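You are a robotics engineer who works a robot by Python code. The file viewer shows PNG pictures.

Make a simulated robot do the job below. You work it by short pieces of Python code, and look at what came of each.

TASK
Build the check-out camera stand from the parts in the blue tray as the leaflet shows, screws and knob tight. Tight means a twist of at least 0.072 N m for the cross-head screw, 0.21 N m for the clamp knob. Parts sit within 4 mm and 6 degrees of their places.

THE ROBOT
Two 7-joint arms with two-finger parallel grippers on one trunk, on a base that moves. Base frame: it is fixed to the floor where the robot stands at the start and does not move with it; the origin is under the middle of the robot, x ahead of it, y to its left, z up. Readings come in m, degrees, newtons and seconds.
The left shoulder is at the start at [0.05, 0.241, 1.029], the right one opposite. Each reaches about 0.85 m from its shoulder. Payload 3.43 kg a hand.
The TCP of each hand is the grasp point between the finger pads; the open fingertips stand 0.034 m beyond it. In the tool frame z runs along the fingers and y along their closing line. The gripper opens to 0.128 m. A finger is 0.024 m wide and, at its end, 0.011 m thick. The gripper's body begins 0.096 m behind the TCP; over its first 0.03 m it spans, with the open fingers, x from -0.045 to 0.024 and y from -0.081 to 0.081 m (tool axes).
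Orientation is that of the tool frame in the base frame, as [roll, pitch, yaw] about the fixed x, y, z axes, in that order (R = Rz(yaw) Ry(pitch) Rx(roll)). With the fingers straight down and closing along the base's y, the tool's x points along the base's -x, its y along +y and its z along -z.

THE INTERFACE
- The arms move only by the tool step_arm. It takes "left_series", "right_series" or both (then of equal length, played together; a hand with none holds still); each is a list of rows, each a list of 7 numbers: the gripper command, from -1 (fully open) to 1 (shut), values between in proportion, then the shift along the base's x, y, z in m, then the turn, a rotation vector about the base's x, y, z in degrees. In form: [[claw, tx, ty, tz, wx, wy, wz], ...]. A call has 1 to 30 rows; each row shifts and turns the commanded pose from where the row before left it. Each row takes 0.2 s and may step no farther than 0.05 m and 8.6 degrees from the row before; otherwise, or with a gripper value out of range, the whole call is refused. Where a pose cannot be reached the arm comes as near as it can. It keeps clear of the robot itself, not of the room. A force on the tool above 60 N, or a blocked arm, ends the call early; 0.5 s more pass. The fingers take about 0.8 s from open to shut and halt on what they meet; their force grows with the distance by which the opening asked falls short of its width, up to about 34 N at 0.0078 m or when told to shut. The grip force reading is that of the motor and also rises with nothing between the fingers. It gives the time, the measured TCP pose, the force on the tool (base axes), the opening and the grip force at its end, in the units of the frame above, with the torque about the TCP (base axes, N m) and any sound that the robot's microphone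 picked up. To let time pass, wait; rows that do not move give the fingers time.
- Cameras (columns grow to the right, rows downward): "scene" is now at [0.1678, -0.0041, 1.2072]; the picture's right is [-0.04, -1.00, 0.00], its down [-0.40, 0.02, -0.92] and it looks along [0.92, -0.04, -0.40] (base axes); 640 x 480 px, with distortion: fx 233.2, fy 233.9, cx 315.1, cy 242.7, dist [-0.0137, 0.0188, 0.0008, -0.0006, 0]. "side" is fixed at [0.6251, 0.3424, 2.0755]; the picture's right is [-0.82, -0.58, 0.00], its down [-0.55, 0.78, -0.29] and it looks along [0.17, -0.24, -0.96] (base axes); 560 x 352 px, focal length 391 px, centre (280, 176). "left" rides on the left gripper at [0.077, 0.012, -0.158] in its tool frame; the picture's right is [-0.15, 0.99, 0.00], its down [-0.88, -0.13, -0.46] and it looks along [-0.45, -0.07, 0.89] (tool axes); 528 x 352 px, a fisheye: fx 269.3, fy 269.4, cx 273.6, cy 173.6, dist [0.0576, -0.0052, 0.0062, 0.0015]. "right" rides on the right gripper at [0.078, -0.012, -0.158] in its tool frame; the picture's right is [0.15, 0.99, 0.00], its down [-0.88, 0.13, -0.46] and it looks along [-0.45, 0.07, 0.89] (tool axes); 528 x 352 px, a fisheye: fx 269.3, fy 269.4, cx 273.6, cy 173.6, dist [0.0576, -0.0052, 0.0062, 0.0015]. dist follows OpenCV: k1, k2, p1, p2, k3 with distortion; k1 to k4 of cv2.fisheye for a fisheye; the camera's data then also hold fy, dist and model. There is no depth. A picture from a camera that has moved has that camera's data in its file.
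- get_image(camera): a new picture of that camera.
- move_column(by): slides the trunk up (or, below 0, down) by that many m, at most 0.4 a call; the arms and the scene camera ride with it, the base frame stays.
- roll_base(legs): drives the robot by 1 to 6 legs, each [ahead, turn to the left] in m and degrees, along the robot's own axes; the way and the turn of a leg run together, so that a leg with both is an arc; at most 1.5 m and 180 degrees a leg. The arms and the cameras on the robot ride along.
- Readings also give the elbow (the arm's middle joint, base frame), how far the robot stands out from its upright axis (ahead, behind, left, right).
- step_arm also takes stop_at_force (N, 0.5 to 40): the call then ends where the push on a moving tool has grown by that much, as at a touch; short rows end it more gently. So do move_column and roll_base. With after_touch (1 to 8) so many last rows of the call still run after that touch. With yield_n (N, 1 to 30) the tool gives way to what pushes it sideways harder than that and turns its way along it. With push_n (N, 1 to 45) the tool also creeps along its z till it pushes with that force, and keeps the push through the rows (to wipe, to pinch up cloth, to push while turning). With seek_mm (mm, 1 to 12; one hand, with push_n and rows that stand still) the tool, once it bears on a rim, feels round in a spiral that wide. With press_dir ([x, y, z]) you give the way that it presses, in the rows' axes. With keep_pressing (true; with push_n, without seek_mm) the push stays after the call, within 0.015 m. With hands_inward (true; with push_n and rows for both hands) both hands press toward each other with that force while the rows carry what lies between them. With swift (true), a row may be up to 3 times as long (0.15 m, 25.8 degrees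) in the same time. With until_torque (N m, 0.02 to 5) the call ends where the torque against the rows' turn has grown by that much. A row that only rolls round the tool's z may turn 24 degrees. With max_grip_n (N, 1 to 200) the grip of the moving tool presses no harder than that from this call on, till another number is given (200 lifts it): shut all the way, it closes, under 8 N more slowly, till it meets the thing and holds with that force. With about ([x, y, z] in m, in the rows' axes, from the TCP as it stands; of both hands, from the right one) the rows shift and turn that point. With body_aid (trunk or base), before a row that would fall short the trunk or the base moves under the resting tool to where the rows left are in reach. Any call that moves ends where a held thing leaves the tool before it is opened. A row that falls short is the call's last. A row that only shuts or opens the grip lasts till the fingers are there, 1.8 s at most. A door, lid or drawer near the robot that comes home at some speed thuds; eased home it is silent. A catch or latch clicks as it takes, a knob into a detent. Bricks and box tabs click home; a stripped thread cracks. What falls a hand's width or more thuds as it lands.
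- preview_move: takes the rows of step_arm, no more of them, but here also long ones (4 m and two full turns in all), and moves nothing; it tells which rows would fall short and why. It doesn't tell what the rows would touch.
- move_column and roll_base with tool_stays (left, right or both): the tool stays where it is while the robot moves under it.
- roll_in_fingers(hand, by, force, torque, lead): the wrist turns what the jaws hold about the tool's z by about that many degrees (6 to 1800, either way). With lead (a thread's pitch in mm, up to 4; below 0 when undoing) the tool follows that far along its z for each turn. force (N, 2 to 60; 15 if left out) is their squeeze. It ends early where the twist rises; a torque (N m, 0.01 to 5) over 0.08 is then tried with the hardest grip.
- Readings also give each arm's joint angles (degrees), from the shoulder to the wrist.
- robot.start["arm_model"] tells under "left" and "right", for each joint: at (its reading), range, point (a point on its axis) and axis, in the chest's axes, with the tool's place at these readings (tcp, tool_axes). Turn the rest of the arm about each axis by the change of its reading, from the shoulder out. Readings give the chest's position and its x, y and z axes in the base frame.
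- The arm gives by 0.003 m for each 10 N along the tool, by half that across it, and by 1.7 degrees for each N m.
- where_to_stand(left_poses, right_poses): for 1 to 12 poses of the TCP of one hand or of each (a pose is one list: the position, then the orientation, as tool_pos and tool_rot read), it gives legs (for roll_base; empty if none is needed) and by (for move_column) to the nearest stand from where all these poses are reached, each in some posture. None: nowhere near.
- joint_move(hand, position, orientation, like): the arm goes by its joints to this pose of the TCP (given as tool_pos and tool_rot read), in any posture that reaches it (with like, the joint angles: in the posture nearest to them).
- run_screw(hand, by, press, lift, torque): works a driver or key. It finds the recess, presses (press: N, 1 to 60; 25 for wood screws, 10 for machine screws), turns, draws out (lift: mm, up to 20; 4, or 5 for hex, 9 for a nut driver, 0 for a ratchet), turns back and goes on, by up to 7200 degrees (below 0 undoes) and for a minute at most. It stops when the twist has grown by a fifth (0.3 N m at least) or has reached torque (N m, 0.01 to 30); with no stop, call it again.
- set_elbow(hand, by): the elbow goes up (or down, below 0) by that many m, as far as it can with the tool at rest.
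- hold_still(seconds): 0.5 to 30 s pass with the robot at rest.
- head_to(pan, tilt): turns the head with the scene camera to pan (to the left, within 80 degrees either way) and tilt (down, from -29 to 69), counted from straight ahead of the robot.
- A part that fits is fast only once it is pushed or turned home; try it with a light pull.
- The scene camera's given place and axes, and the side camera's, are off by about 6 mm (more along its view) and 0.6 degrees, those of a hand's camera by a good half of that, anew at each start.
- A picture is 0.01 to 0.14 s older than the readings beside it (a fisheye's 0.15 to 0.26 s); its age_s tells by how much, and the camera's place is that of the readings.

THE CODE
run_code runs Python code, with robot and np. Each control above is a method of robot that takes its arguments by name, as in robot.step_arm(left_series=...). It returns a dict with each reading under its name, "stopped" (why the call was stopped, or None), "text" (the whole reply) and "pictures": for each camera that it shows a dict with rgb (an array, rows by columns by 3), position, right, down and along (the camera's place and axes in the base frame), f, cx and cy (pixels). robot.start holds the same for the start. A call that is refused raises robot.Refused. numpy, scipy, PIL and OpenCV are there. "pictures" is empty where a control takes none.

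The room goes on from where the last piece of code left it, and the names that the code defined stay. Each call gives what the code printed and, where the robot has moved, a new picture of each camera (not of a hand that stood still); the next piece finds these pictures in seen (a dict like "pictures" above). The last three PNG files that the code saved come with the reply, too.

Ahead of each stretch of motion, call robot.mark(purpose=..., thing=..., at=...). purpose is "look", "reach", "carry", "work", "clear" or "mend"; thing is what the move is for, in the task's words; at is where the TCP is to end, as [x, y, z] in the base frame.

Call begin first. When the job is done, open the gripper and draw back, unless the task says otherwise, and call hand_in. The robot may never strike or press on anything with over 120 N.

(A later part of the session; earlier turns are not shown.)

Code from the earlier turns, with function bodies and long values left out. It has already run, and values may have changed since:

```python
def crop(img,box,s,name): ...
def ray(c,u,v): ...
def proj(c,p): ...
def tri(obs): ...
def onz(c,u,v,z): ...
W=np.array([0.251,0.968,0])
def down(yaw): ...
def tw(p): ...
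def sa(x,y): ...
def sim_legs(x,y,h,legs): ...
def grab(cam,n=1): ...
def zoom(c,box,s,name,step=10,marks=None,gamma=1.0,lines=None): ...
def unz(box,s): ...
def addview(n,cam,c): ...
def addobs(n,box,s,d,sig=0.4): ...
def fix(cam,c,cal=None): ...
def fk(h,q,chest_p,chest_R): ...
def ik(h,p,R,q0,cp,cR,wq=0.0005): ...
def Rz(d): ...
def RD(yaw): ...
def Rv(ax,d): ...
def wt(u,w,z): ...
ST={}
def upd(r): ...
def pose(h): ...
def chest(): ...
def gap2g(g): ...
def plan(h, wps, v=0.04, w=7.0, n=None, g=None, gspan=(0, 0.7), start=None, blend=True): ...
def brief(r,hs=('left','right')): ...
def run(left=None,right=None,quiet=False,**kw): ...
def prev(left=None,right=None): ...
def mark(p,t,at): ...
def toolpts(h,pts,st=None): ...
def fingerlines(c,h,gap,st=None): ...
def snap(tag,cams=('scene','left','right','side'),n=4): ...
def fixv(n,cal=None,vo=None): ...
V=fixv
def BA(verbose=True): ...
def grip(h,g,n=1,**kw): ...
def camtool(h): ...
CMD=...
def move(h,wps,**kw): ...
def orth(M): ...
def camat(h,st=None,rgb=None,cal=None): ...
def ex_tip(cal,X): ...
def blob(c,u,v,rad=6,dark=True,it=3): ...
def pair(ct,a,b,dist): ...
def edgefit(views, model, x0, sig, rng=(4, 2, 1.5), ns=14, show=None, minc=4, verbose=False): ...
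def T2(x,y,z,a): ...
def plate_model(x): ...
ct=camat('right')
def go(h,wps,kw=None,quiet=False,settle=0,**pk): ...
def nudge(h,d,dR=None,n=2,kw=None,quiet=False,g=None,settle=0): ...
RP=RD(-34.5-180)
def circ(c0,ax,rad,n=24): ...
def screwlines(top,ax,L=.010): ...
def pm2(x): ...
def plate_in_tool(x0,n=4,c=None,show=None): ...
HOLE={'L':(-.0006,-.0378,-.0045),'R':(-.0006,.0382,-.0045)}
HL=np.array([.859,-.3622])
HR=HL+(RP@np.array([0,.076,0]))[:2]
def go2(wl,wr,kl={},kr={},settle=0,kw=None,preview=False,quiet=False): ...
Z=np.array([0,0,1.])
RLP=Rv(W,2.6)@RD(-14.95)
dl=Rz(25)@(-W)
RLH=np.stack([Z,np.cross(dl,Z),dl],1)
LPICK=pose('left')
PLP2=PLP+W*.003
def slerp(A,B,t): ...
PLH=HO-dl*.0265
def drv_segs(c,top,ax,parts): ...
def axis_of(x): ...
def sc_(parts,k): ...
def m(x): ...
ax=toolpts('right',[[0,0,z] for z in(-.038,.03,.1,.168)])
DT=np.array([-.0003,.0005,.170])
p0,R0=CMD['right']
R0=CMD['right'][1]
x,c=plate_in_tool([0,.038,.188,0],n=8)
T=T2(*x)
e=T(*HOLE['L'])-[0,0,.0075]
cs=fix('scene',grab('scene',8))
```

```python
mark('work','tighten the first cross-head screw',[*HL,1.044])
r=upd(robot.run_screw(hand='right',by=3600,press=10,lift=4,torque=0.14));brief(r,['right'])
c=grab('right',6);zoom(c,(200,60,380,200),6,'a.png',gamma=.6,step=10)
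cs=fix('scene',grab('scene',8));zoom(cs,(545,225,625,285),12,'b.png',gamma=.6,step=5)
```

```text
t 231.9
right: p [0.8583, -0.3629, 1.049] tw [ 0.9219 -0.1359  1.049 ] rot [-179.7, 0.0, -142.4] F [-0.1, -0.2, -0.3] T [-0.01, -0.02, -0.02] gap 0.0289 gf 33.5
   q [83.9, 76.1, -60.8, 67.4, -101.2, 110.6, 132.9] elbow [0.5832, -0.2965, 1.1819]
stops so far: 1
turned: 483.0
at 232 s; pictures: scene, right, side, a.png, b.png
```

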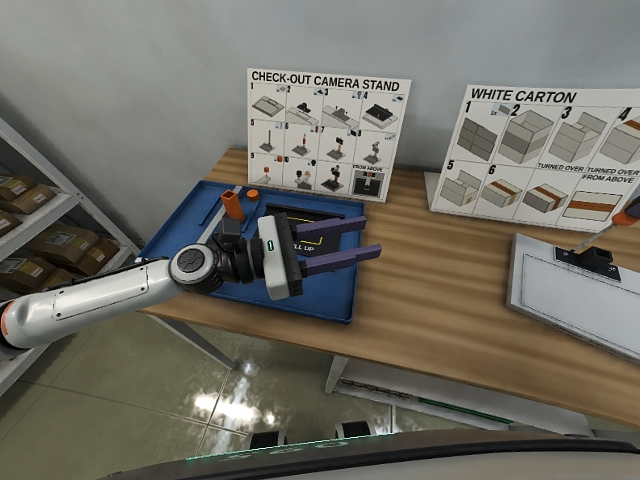

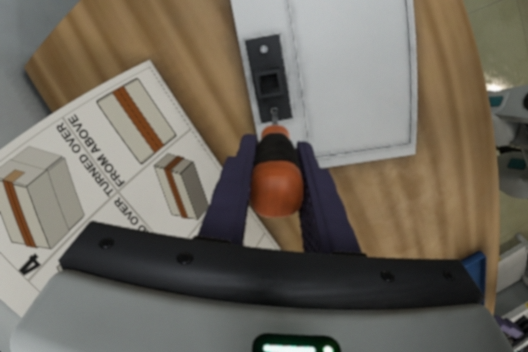

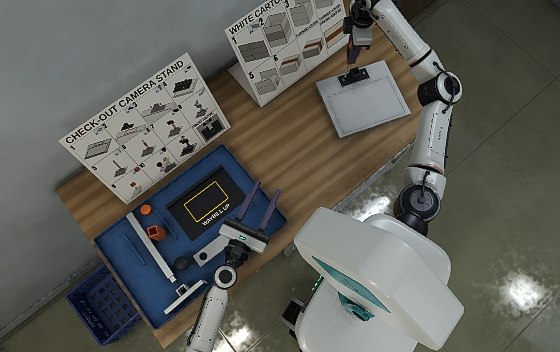

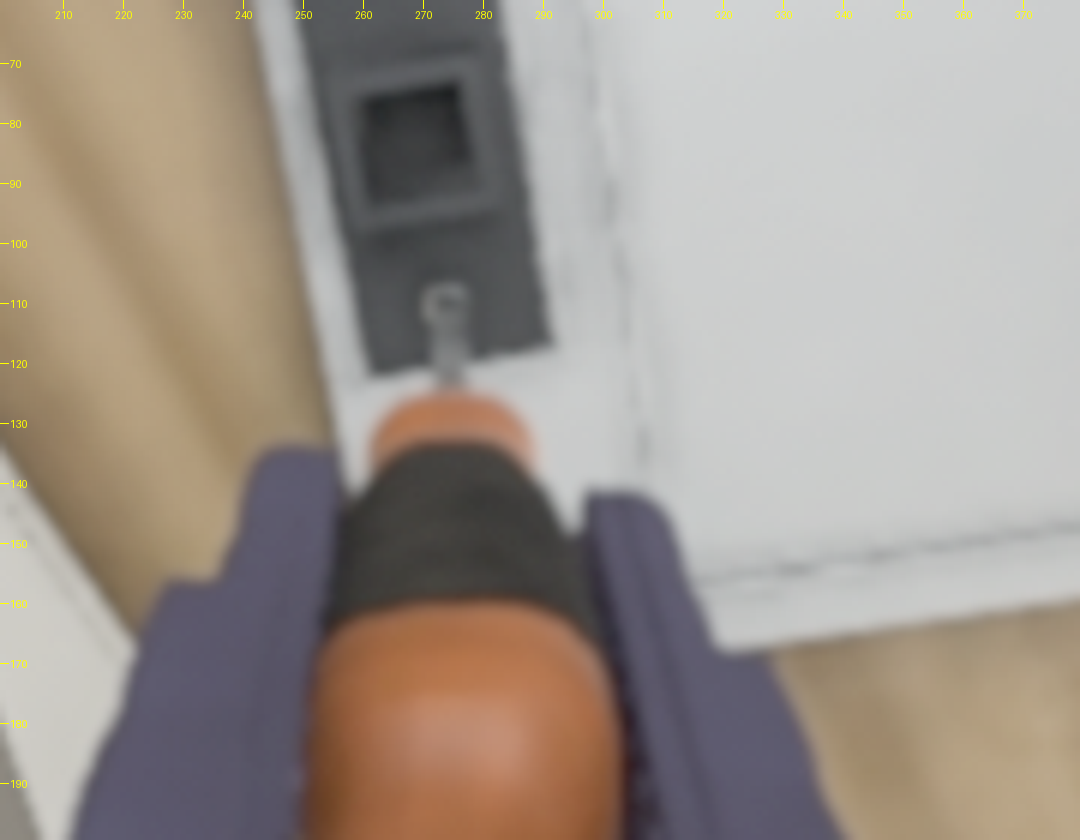

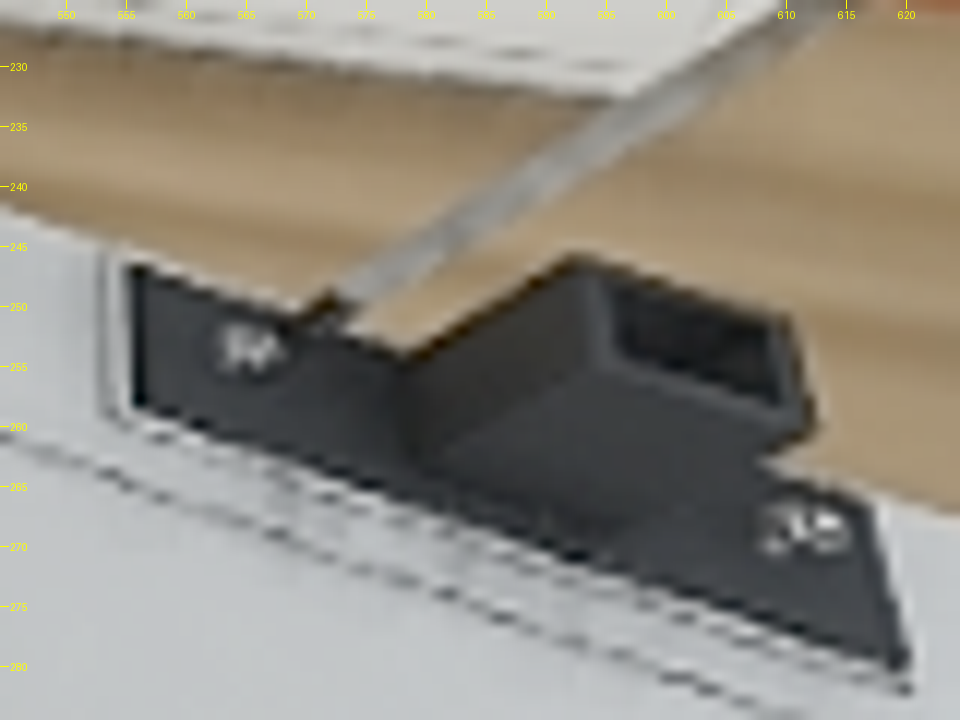

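```python
r=upd(robot.run_screw(hand='right',by=3600,press=10,lift=4,torque=0.14));brief(r,['right'])
cs=fix('scene',grab('scene',8));zoom(cs,(545,225,625,285),12,'b.png',gamma=.6,step=5)
```

```text
t 272.0
right: p [0.8601, -0.3624, 1.0418] tw [ 0.9235 -0.1349  1.0418] rot [-179.7, -0.3, -52.5] F [-0.1, 1.5, 2.0] T [0.05, -0.01, 0.04] gap 0.0289 gf 34.3
   q [71.0, 74.5, -43.8, 68.1, -106.1, 113.0, 42.3] elbow [0.5865, -0.2954, 1.1648]
stops so far: 1
turned: 646.0
stopped: the twist has grown
at 272 s; pictures: scene, right, left, side, b.png
```

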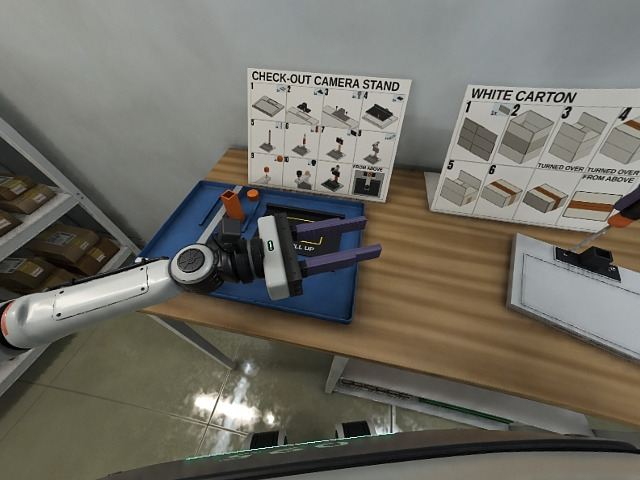

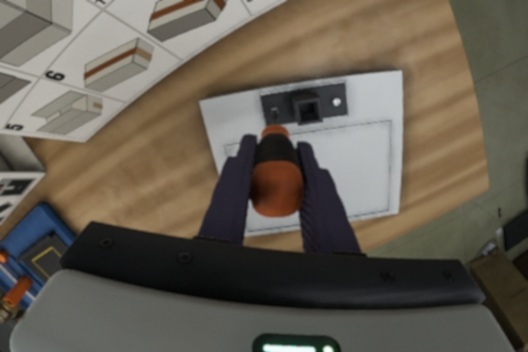

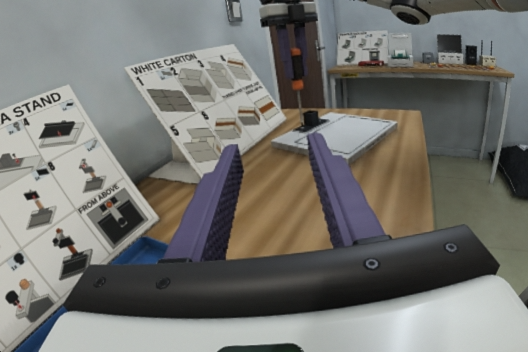

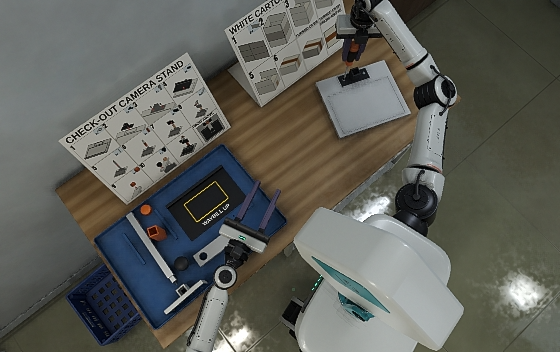

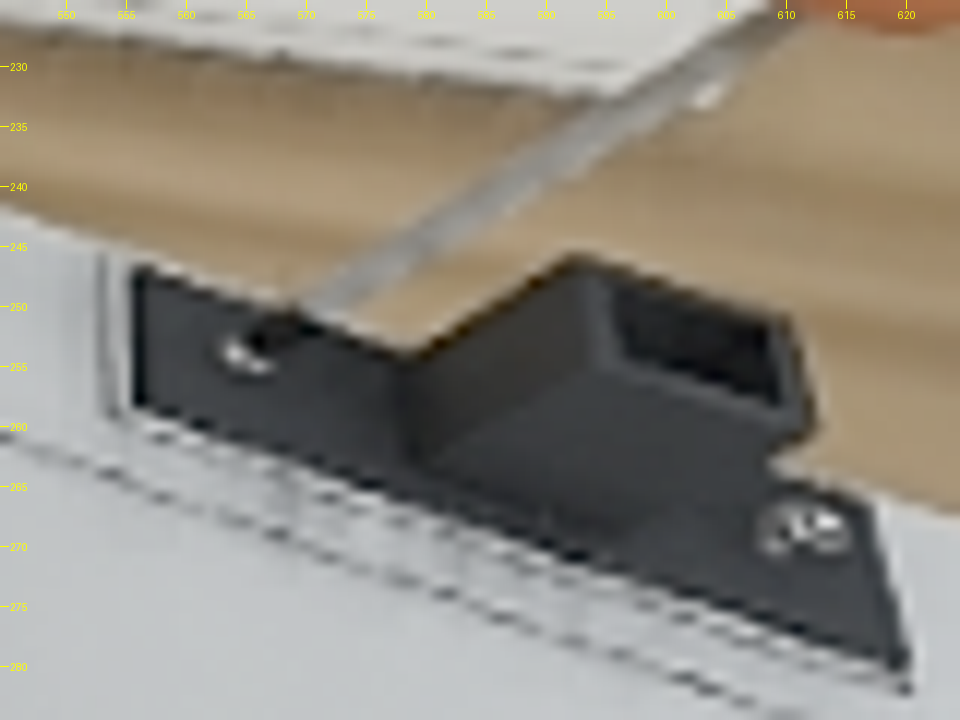

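```python
def twist_check(deg=2,n=10,tq=.12):
    R=pose('right')[1];ax=R[:,2]*deg
    rows=[[1.,0,0,0,0,0,0]]*4+[[1.,0,0,0,*map(float,ax)]]*n
    y0=ST['right_tool_rot'][2]
    r=run(right=rows,push_n=10,until_torque=tq,about=[float(v) for v in R@DT]);print('turned',y0-r['right_tool_rot'][2])
    return r
r=twist_check()
```

```text
t 274.5
right: p [0.8589, -0.3633, 1.0424] tw [ 0.9226 -0.1361  1.0424] rot [-179.9, -0.3, -61.3] F [-1.0, 0.8, -0.4] T [-0.02, -0.05, 0.02] gap 0.0289 gf 34.1
   q [70.9, 74.0, -43.4, 67.7, -106.7, 113.5, 50.9] elbow [0.5893, -0.2942, 1.1629]
right joints allow a turn about the tool's z of: [120.0, -220.0]
stops so far: 1
stopped in row 10 (right hand): the torque grew by the amount asked; the commanded pose is now the measured one
turned 8.799999999999997
at 274 s; pictures: scene, right, side
```

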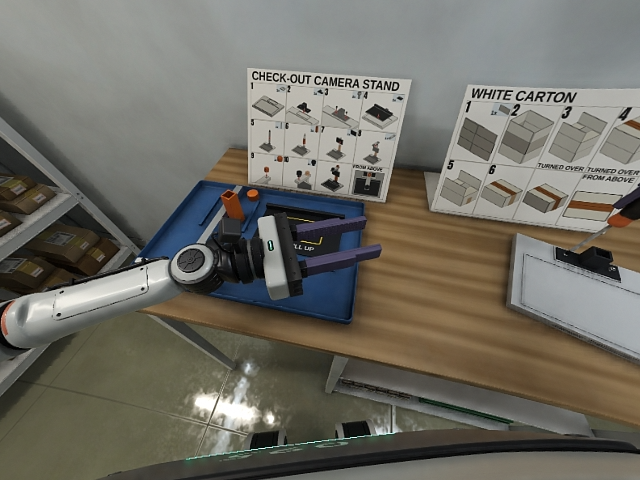

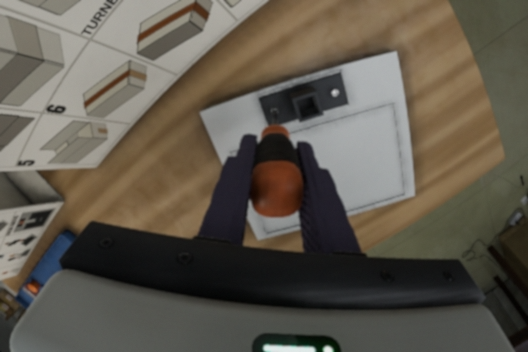

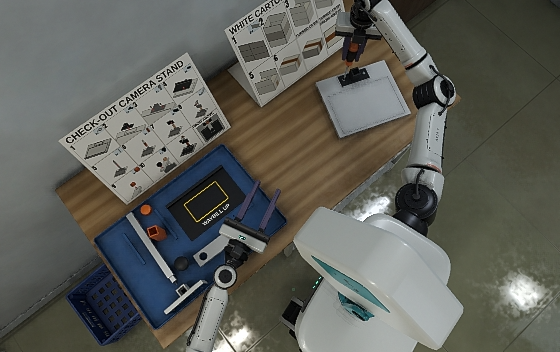

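```python
CMD['right']=pose('right');p0,R0=CMD['right']
mark('carry','screwdriver to the second screw',[*HR,1.056])
rows=plan('right',[(p0+Z*.012,R0)],start=CMD['right'],n=2)
wps=[(p0+Z*.05,slerp(R0,RP,.3)),(np.array([*HR,1.092]),RP),(np.array([*HR,1.058]),RP)]
rows+=plan('right',wps,start=(p0+Z*.012,R0),v=.022)+[[1.,0,0,0,0,0,0]]*4
r=run(right=rows);CMD['right']=wps[-1]
x,c=plate_in_tool([0,-.038,.190,0],n=8);print(x);T=T2(*x);e=T(*HOLE['R'])-[0,0,.0078];print(e,e-DT)
zoom(c,(195,75,305,135),10,'a.png',gamma=.6,step=5,marks=proj(ct,[e,T(*HOLE['L'])-[0,0,.0035],DT]))
cs=fix('scene',grab('scene',8));zoom(cs,(545,225,635,285),12,'b.png',gamma=.6,step=5)
```

```text
t 277.7
right: p [0.8173, -0.4253, 1.0573] tw [ 0.8979 -0.2065  1.0573] rot [179.8, -0.1, -34.6] F [0.2, 0.8, -1.4] T [0.0, 0.01, 0.03] gap 0.0289 gf 34.3
   q [94.5, 80.5, -71.5, 59.3, -101.7, 110.0, 13.0] elbow [0.5619, -0.3045, 1.193]
right joints allow a turn about the tool's z of: [160.0, -180.0]
stops so far: 1
[-0.0006 -0.038   0.1888  0.0542]
[-0.0013  0.0002  0.1765] [-0.001  -0.0003  0.0065]
at 278 s; pictures: scene, right, side, a.png, b.png
```

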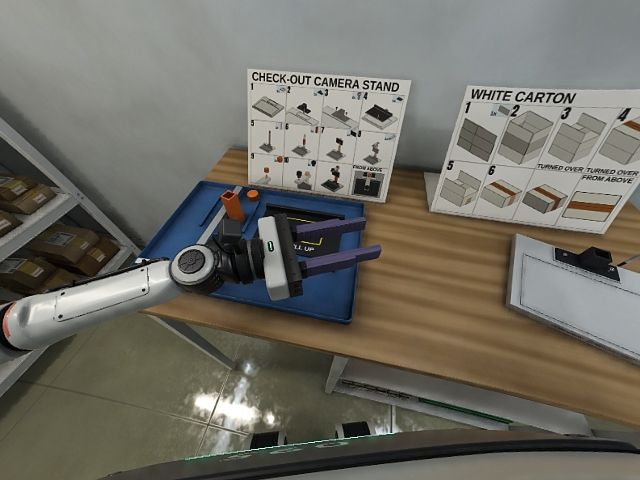

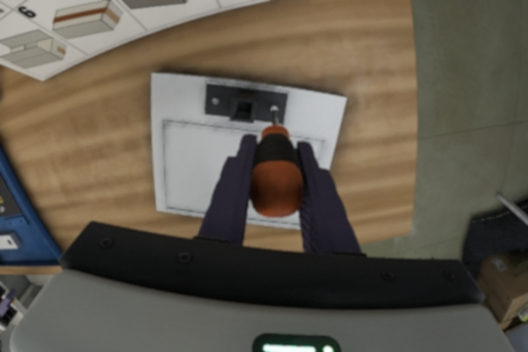

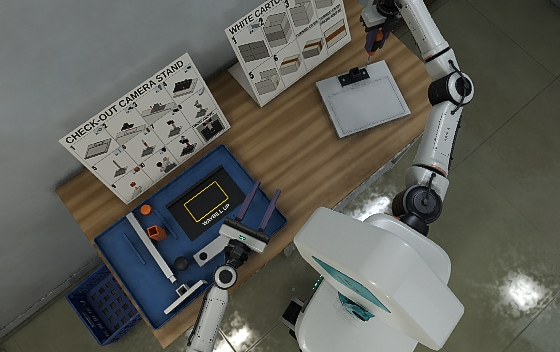

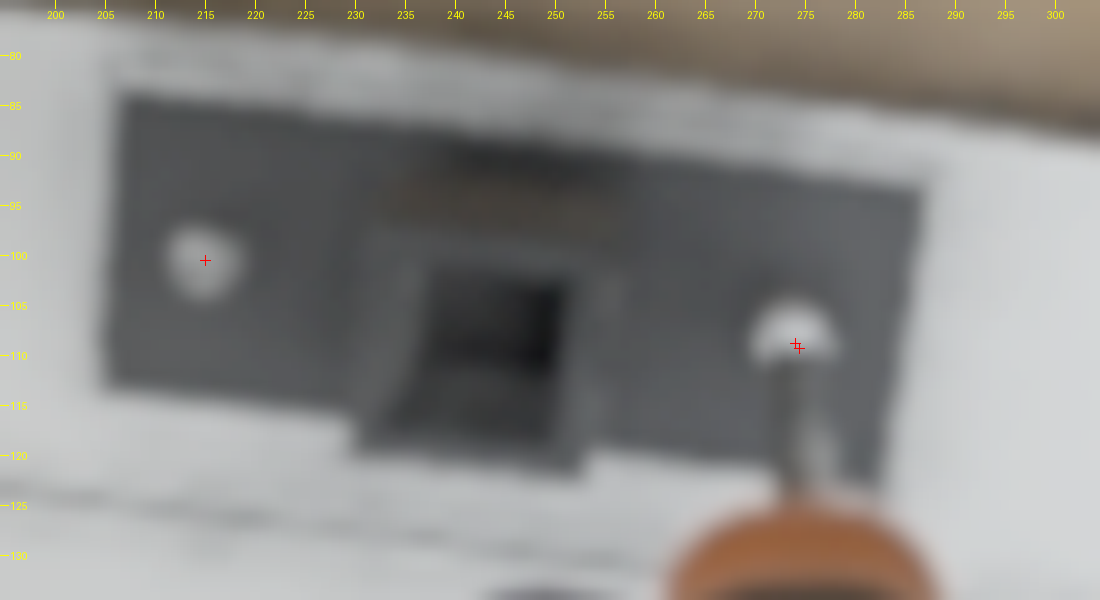

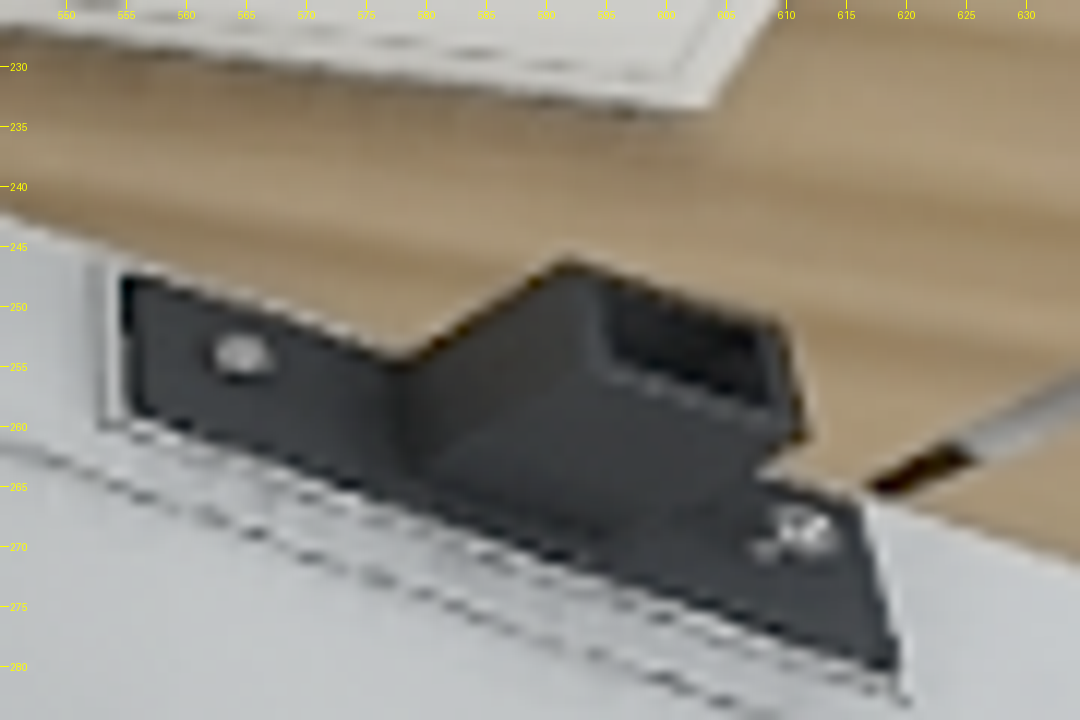

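```python
mark('work','tighten the second cross-head screw',[*HR,1.042])
r=upd(robot.run_screw(hand='right',by=3600,press=10,lift=4,torque=0.14));brief(r,['right'])
cs=fix('scene',grab('scene',8));zoom(cs,(545,225,635,285),12,'b.png',gamma=.6,step=5)
```

```text
t 342.1
right: p [0.8167, -0.4261, 1.0478] tw [ 0.8975 -0.2075  1.0478] rot [179.7, 0.0, -137.6] F [0.5, 0.2, -0.6] T [0.0, 0.0, 0.01] gap 0.0289 gf 33.9
   q [69.1, 77.6, -38.3, 59.2, -111.1, 114.2, 114.2] elbow [0.5705, -0.3011, 1.1657]
stops so far: 1
turned: 800.0
at 342 s; pictures: scene, right, side, b.png
```

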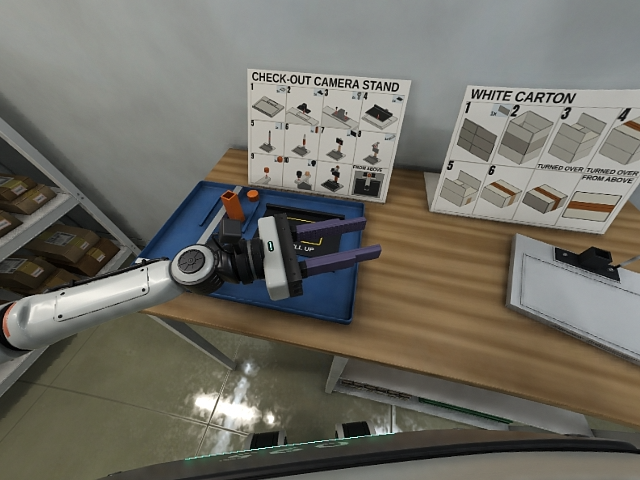

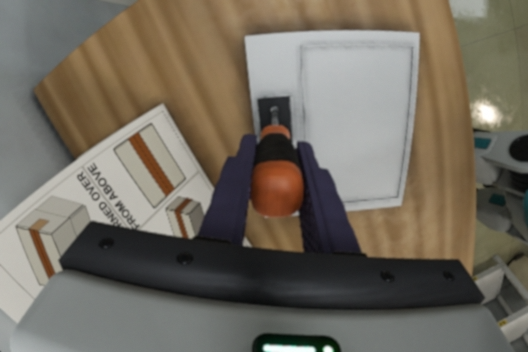

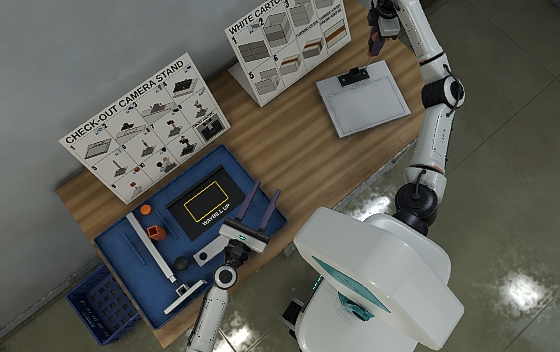

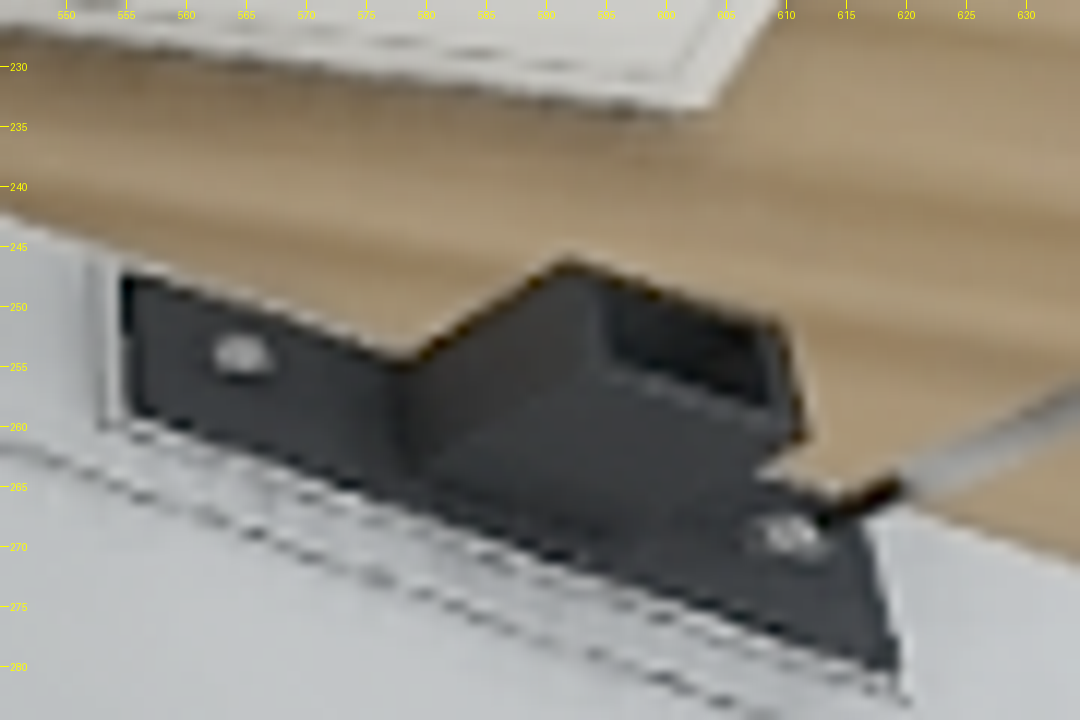

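```python
r=upd(robot.run_screw(hand='right',by=3600,press=10,lift=4,torque=0.14));brief(r,['right'])
cs=fix('scene',grab('scene',8));zoom(cs,(545,225,635,285),12,'b.png',gamma=.6,step=5)
```

```text
t 379.4
right: p [0.817, -0.4248, 1.0414] tw [ 0.8975 -0.2061  1.0414] rot [-179.9, -0.4, -56.5] F [-1.3, -1.1, 1.8] T [0.07, -0.06, 0.0] gap 0.0289 gf 34.7
   q [66.0, 79.2, -37.9, 61.5, -108.7, 112.1, 34.7] elbow [0.5636, -0.3009, 1.1702]
stops so far: 1
turned: 646.0
stopped: the twist has grown
at 379 s; pictures: scene, right, side, b.png
```

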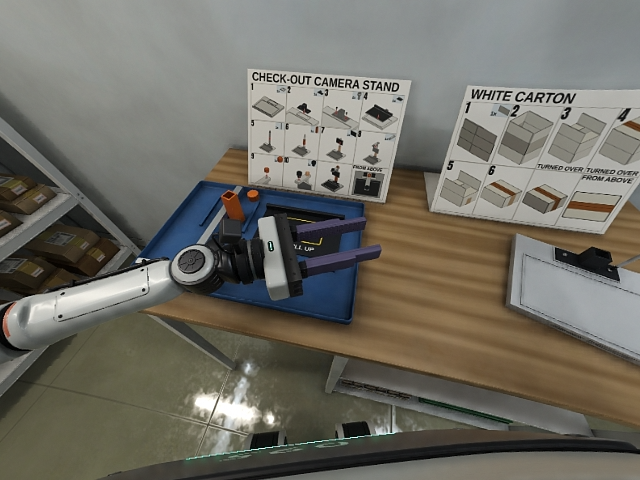

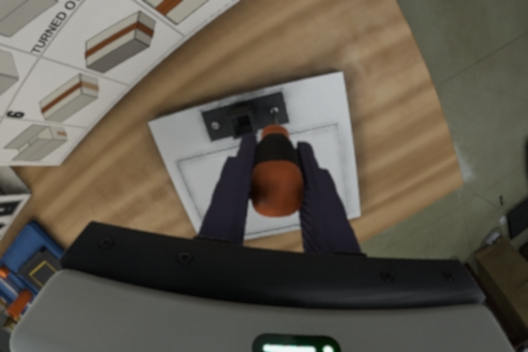

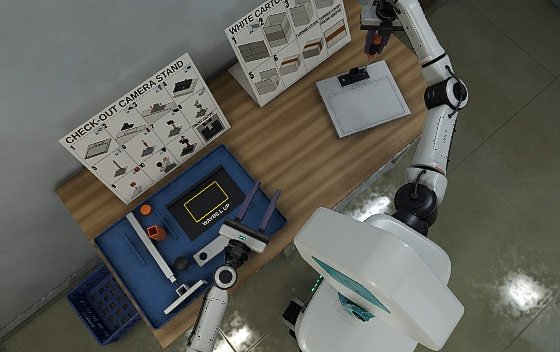

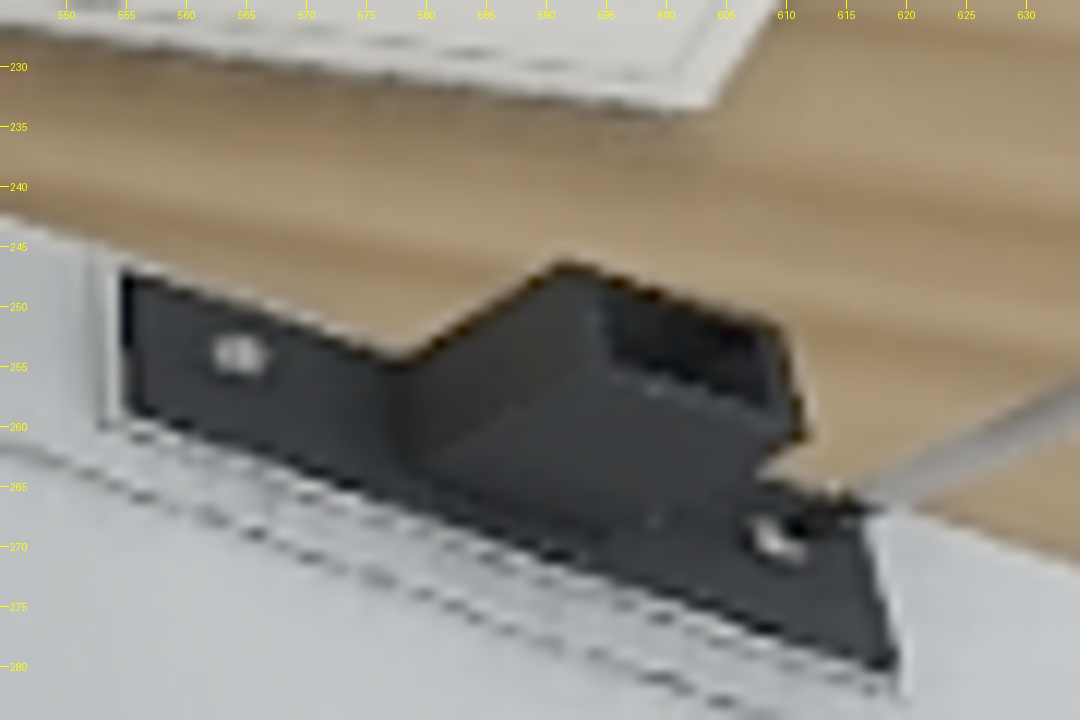

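```python
r=twist_check()
```

```text
t 381.7
right: p [0.8165, -0.4253, 1.042] tw [ 0.8971 -0.2067  1.042 ] rot [180.0, 0.0, -63.9] F [-0.4, -0.2, 2.4] T [0.1, 0.0, 0.0] gap 0.0289 gf 34.4
   q [66.4, 78.5, -37.5, 60.6, -109.6, 112.7, 41.4] elbow [0.565, -0.3008, 1.1693]
right joints allow a turn about the tool's z of: [130.0, -210.0]
stops so far: 1
stopped in row 10 (right hand): the torque grew by the amount asked; the commanded pose is now the measured one
turned 7.399999999999999
at 382 s; pictures: scene, right, side
```

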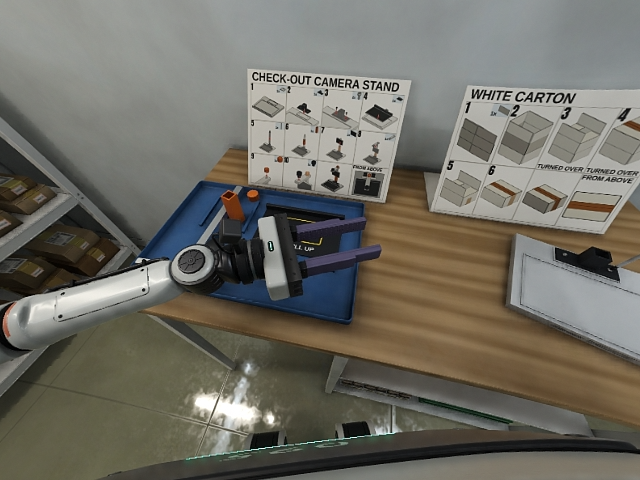

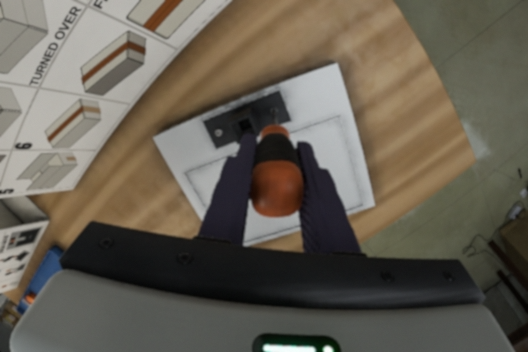

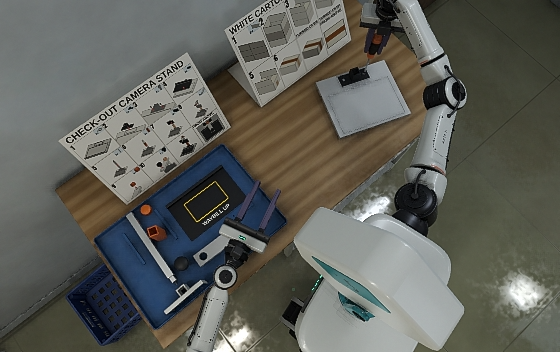

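```python
CMD['right']=pose('right');p0,R0=CMD['right']
PB=np.array([.8206,.1273,1.072]);RB=RD(10.6-180)
mark('carry','screwdriver back to the left hand',PB)
rows=plan('right',[(p0+Z*.012,R0)],start=CMD['right'],n=2)
wps=[(p0+Z*.055,slerp(R0,RB,.08)),(wt(.87,-.08,1.095),slerp(R0,RB,.35)),(PB+dl*.11,RB),(PB+dl*.035,RB)]
rows+=plan('right',wps,start=(p0+Z*.012,R0))+[[1.,0,0,0,0,0,0]]*3
prev(right=rows)
r=run(right=rows);CMD['right']=wps[-1]
c=grab('left',4)
zoom(c,(200,10,360,260),3.5,'a.png',gamma=.7,step=10,lines=[proj(camat('left'),[[x,0,.0615] for x in(-.115,0,.09)])],marks=proj(camat('left'),[[0,0,.0615]]))
pl,Rl=pose('left');pr,Rr_=pose('right');print(Rl.T@(pr-pl))
```

```text
24 rows: every row is in reach
t 386.6
right: p [0.8285, 0.0927, 1.0719] tw [0.7787 0.2977 1.0719] rot [-180.0, -0.1, 10.7] F [0.2, -0.2, -1.3] T [0.01, 0.0, 0.02] gap 0.0289 gf 34.2
   q [102.1, 40.7, -80.6, 111.1, -75.0, 102.6, 63.7] elbow [0.7297, -0.1847, 1.2375]
right joints allow a turn about the tool's z of: [110.0, -230.0]
stops so far: 1
[ 0.0529 -0.0008  0.0638]
at 387 s; pictures: scene, right, side, a.png
```

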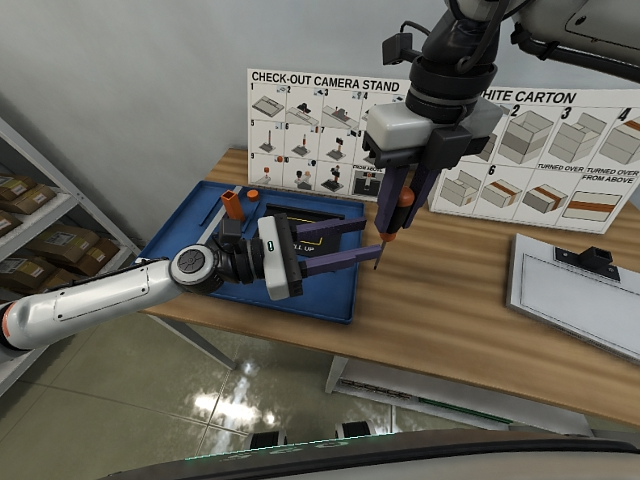

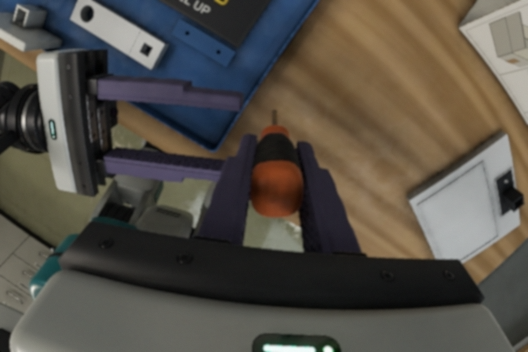

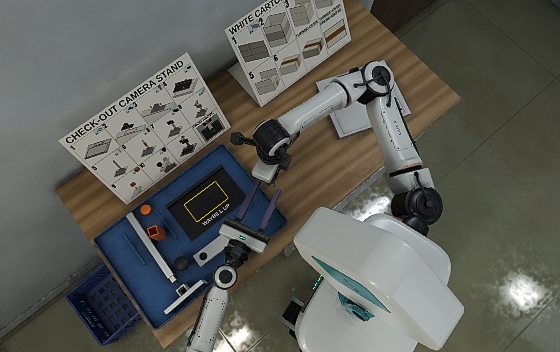

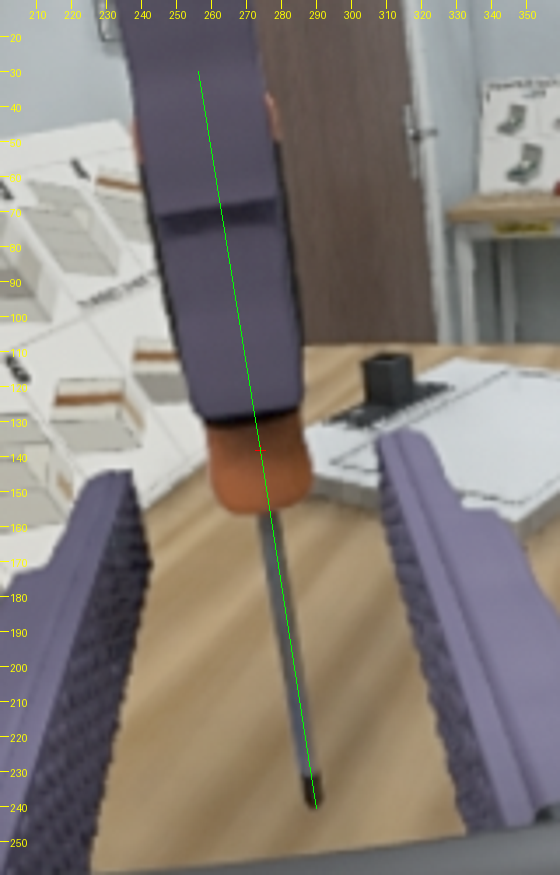

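```python
p0,R0=CMD['right']
r=go('right',[(p0-dl*.0372,R0)],v=.015,settle=1,quiet=True)
pl,Rl=pose('left');pr,Rr_=pose('right');print(Rl.T@(pr-pl))
r=grip('left',1.0,quiet=True);brief(r)
c=grab('left',4)
zoom(c,(200,10,360,260),3.5,'a.png',gamma=.7,step=10,lines=[proj(camat('left'),[[x,0,.0265] for x in(-.115,0,.09)])],marks=proj(camat('left'),[[0,0,.0265]]))
if .022<r['left_finger_gap']<.03:
    mark('clear','screwdriver (right hand lets go)',CMD['right'][0]+Z*.09)
    r=grip('right',gap2g(.048),quiet=True)
    r=nudge('right',Z*.09,n=5,settle=1)
    c=grab('left',4)
    zoom(c,(200,10,360,260),3.5,'b.png',gamma=.7,step=10,lines=[proj(camat('left'),[[x,0,.0265] for x in(-.115,0,.09)])],marks=proj(camat('left'),[[0,0,.0265]]))
```

```text
[0.0524 0.0006 0.0262]
t 388.9
left: p [0.8154, 0.1555, 1.0192] tw [0.7503 0.3552 1.0192] rot [161.9, -89.7, -61.3] F [-0.5, -0.3, 0.8] T [0.0, 0.01, -0.02] gap 0.0265 gf 34.1
   q [50.6, 39.5, -77.3, 116.6, 136.3, -7.7, 101.3] elbow [0.6604, 0.6719, 1.026]
right: p [0.8201, 0.1289, 1.0713] tw [0.7615 0.3306 1.0713] rot [-180.0, -0.1, 10.7] F [0.6, 0.0, -1.1] T [0.05, -0.01, 0.01] gap 0.0289 gf 33.5
   q [102.3, 34.8, -80.7, 110.3, -74.7, 101.5, 68.8] elbow [0.7492, -0.1555, 1.2428]
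left joints allow a turn about the tool's z of: [300.0, -90.0]
stops so far: 1
t 391.1
right: p [0.8205, 0.1288, 1.1612] tw [0.7619 0.3306 1.1612] rot [-180.0, -0.1, 10.6] F [-0.2, -0.3, 0.5] T [0.0, -0.02, 0.0] gap 0.0479 gf 0.0
   q [119.7, 32.3, -86.9, 100.6, -61.4, 103.2, 63.3] elbow [0.7218, -0.1442, 1.3184]
right joints allow a turn about the tool's z of: [140.0, -240.0]
stops so far: 1
at 391 s; pictures: scene, right, left, side, a.png, b.png
```

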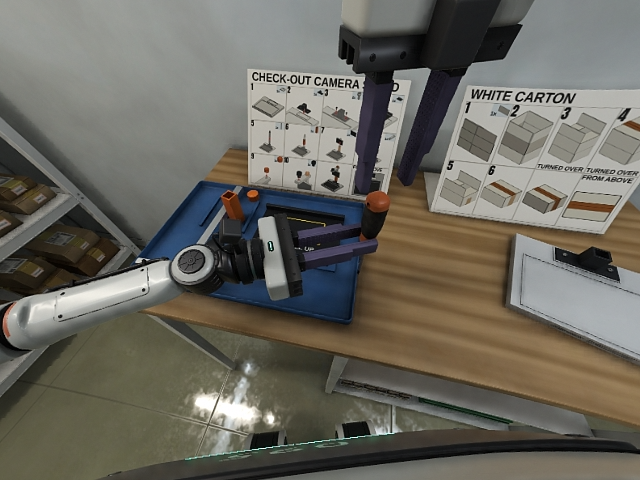

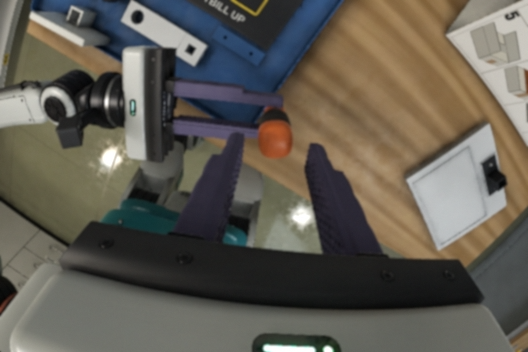

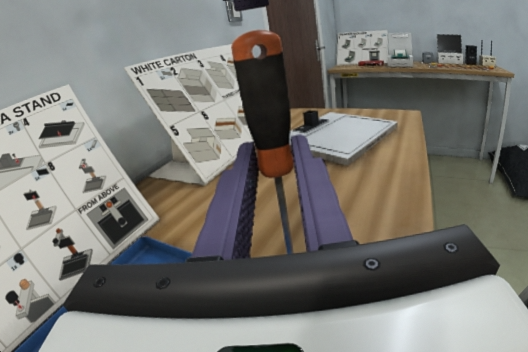

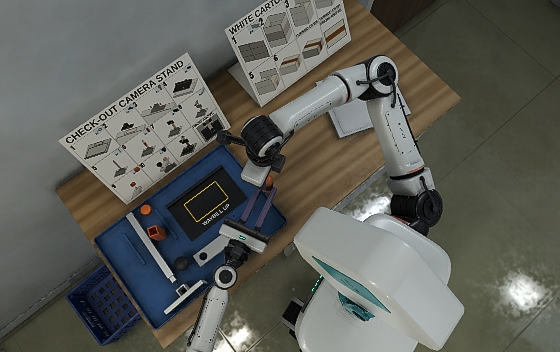

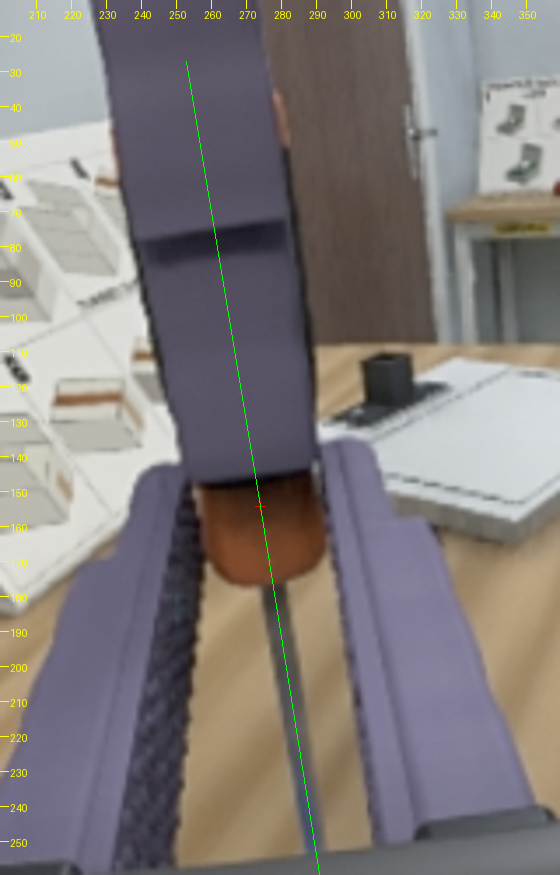

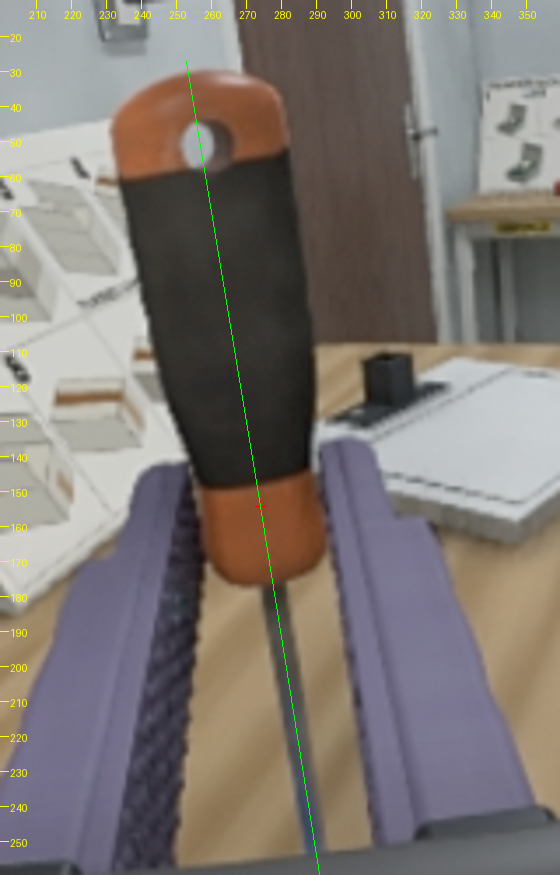

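```python
p0,R0=CMD['left']
mark('carry','screwdriver back into the tray',PLP2)
wl=[(wt(.79,.52,1.03),slerp(RLH,RLP,.35)),(wt(.815,.70,1.03),slerp(RLH,RLP,.85)),(PLP2+Z*.075,RLP),(PLP2+Z*.012,RLP)]
prev(left=move('left',wl))
r=go('left',wl,settle=2)
print(LPICK[0])
```

```text
27 rows: every row is in reach
t 397.0
left: p [1.006, 0.5424, 0.9066] tw [0.8377 0.7775 0.9066] rot [-179.5, -2.1, 165.0] F [-0.1, -0.4, -0.4] T [-0.02, 0.01, 0.0] gap 0.0265 gf 34.0
   q [84.6, 34.1, -87.2, 59.6, 87.0, -89.6, 9.0] elbow [0.7352, 0.6439, 1.1569]
left joints allow a turn about the tool's z of: [180.0, -160.0]
stops so far: 1
[1.0057 0.5421 0.8949]
at 397 s; pictures: scene, left, side
```

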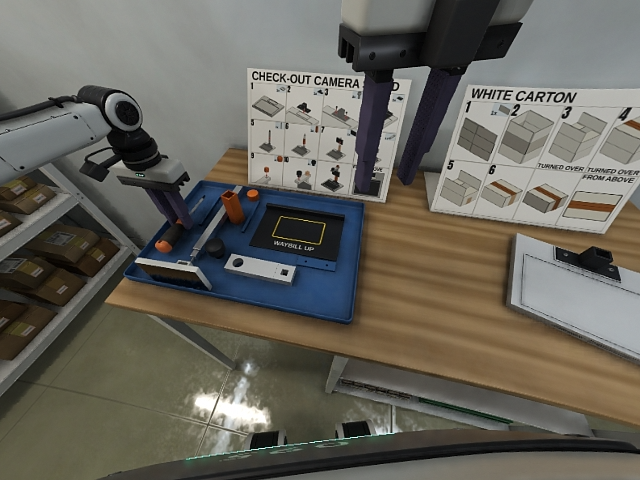

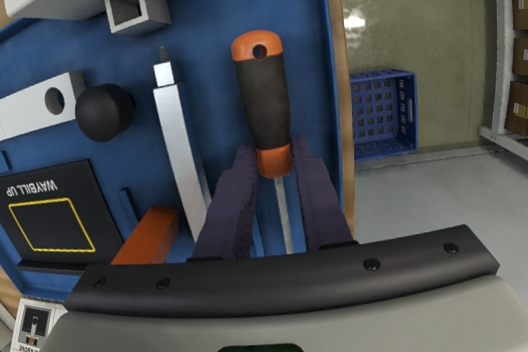

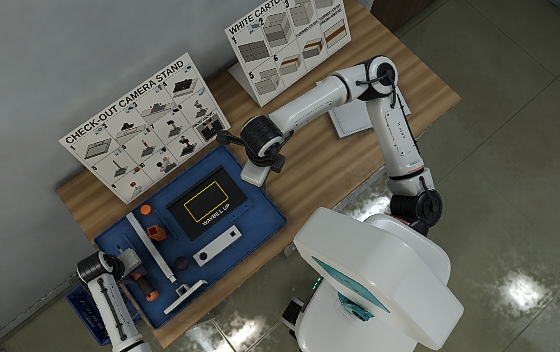

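```python
r=nudge('left',-Z*.016,n=6,kw=dict(stop_at_force=2.5))
mark('clear','screwdriver',PLP2+Z*.06)
r=grip('left',gap2g(.038),quiet=True)
r=nudge('left',Z*.055-W*.0,n=4,settle=3,quiet=True);print(r['left_tool_pos'])
snap('20',('left','scene','side','right'),n=6)
zoom(V('left20'),(60,0,320,265),5,'a.png',gamma=.7)
zoom(V('scene20'),(125,175,275,300),9,'b.png',gamma=.7)
zoom(V('side20'),(110,195,225,325),9,'c.png',gamma=.7)
```

```text
t 398.7
left: p [1.005, 0.5415, 0.8934] tw [0.8369 0.7764 0.8934] rot [-179.5, -2.1, 165.0] F [-0.5, -0.2, -0.1] T [0.06, 0.04, -0.03] gap 0.0265 gf 34.2
   q [83.2, 34.0, -87.1, 59.4, 86.4, -88.4, 9.0] elbow [0.733, 0.6418, 1.1492]
left joints allow a turn about the tool's z of: [180.0, -160.0]
stops so far: 1
stopped in row 6 (left hand): the force on the tool changed by as much as was asked; the commanded pose now lies on the row's line, as far along as the tool got
[1.0045, 0.5411, 0.95]
at 401 s; pictures: scene, left, side, a.png, b.png, c.png
```

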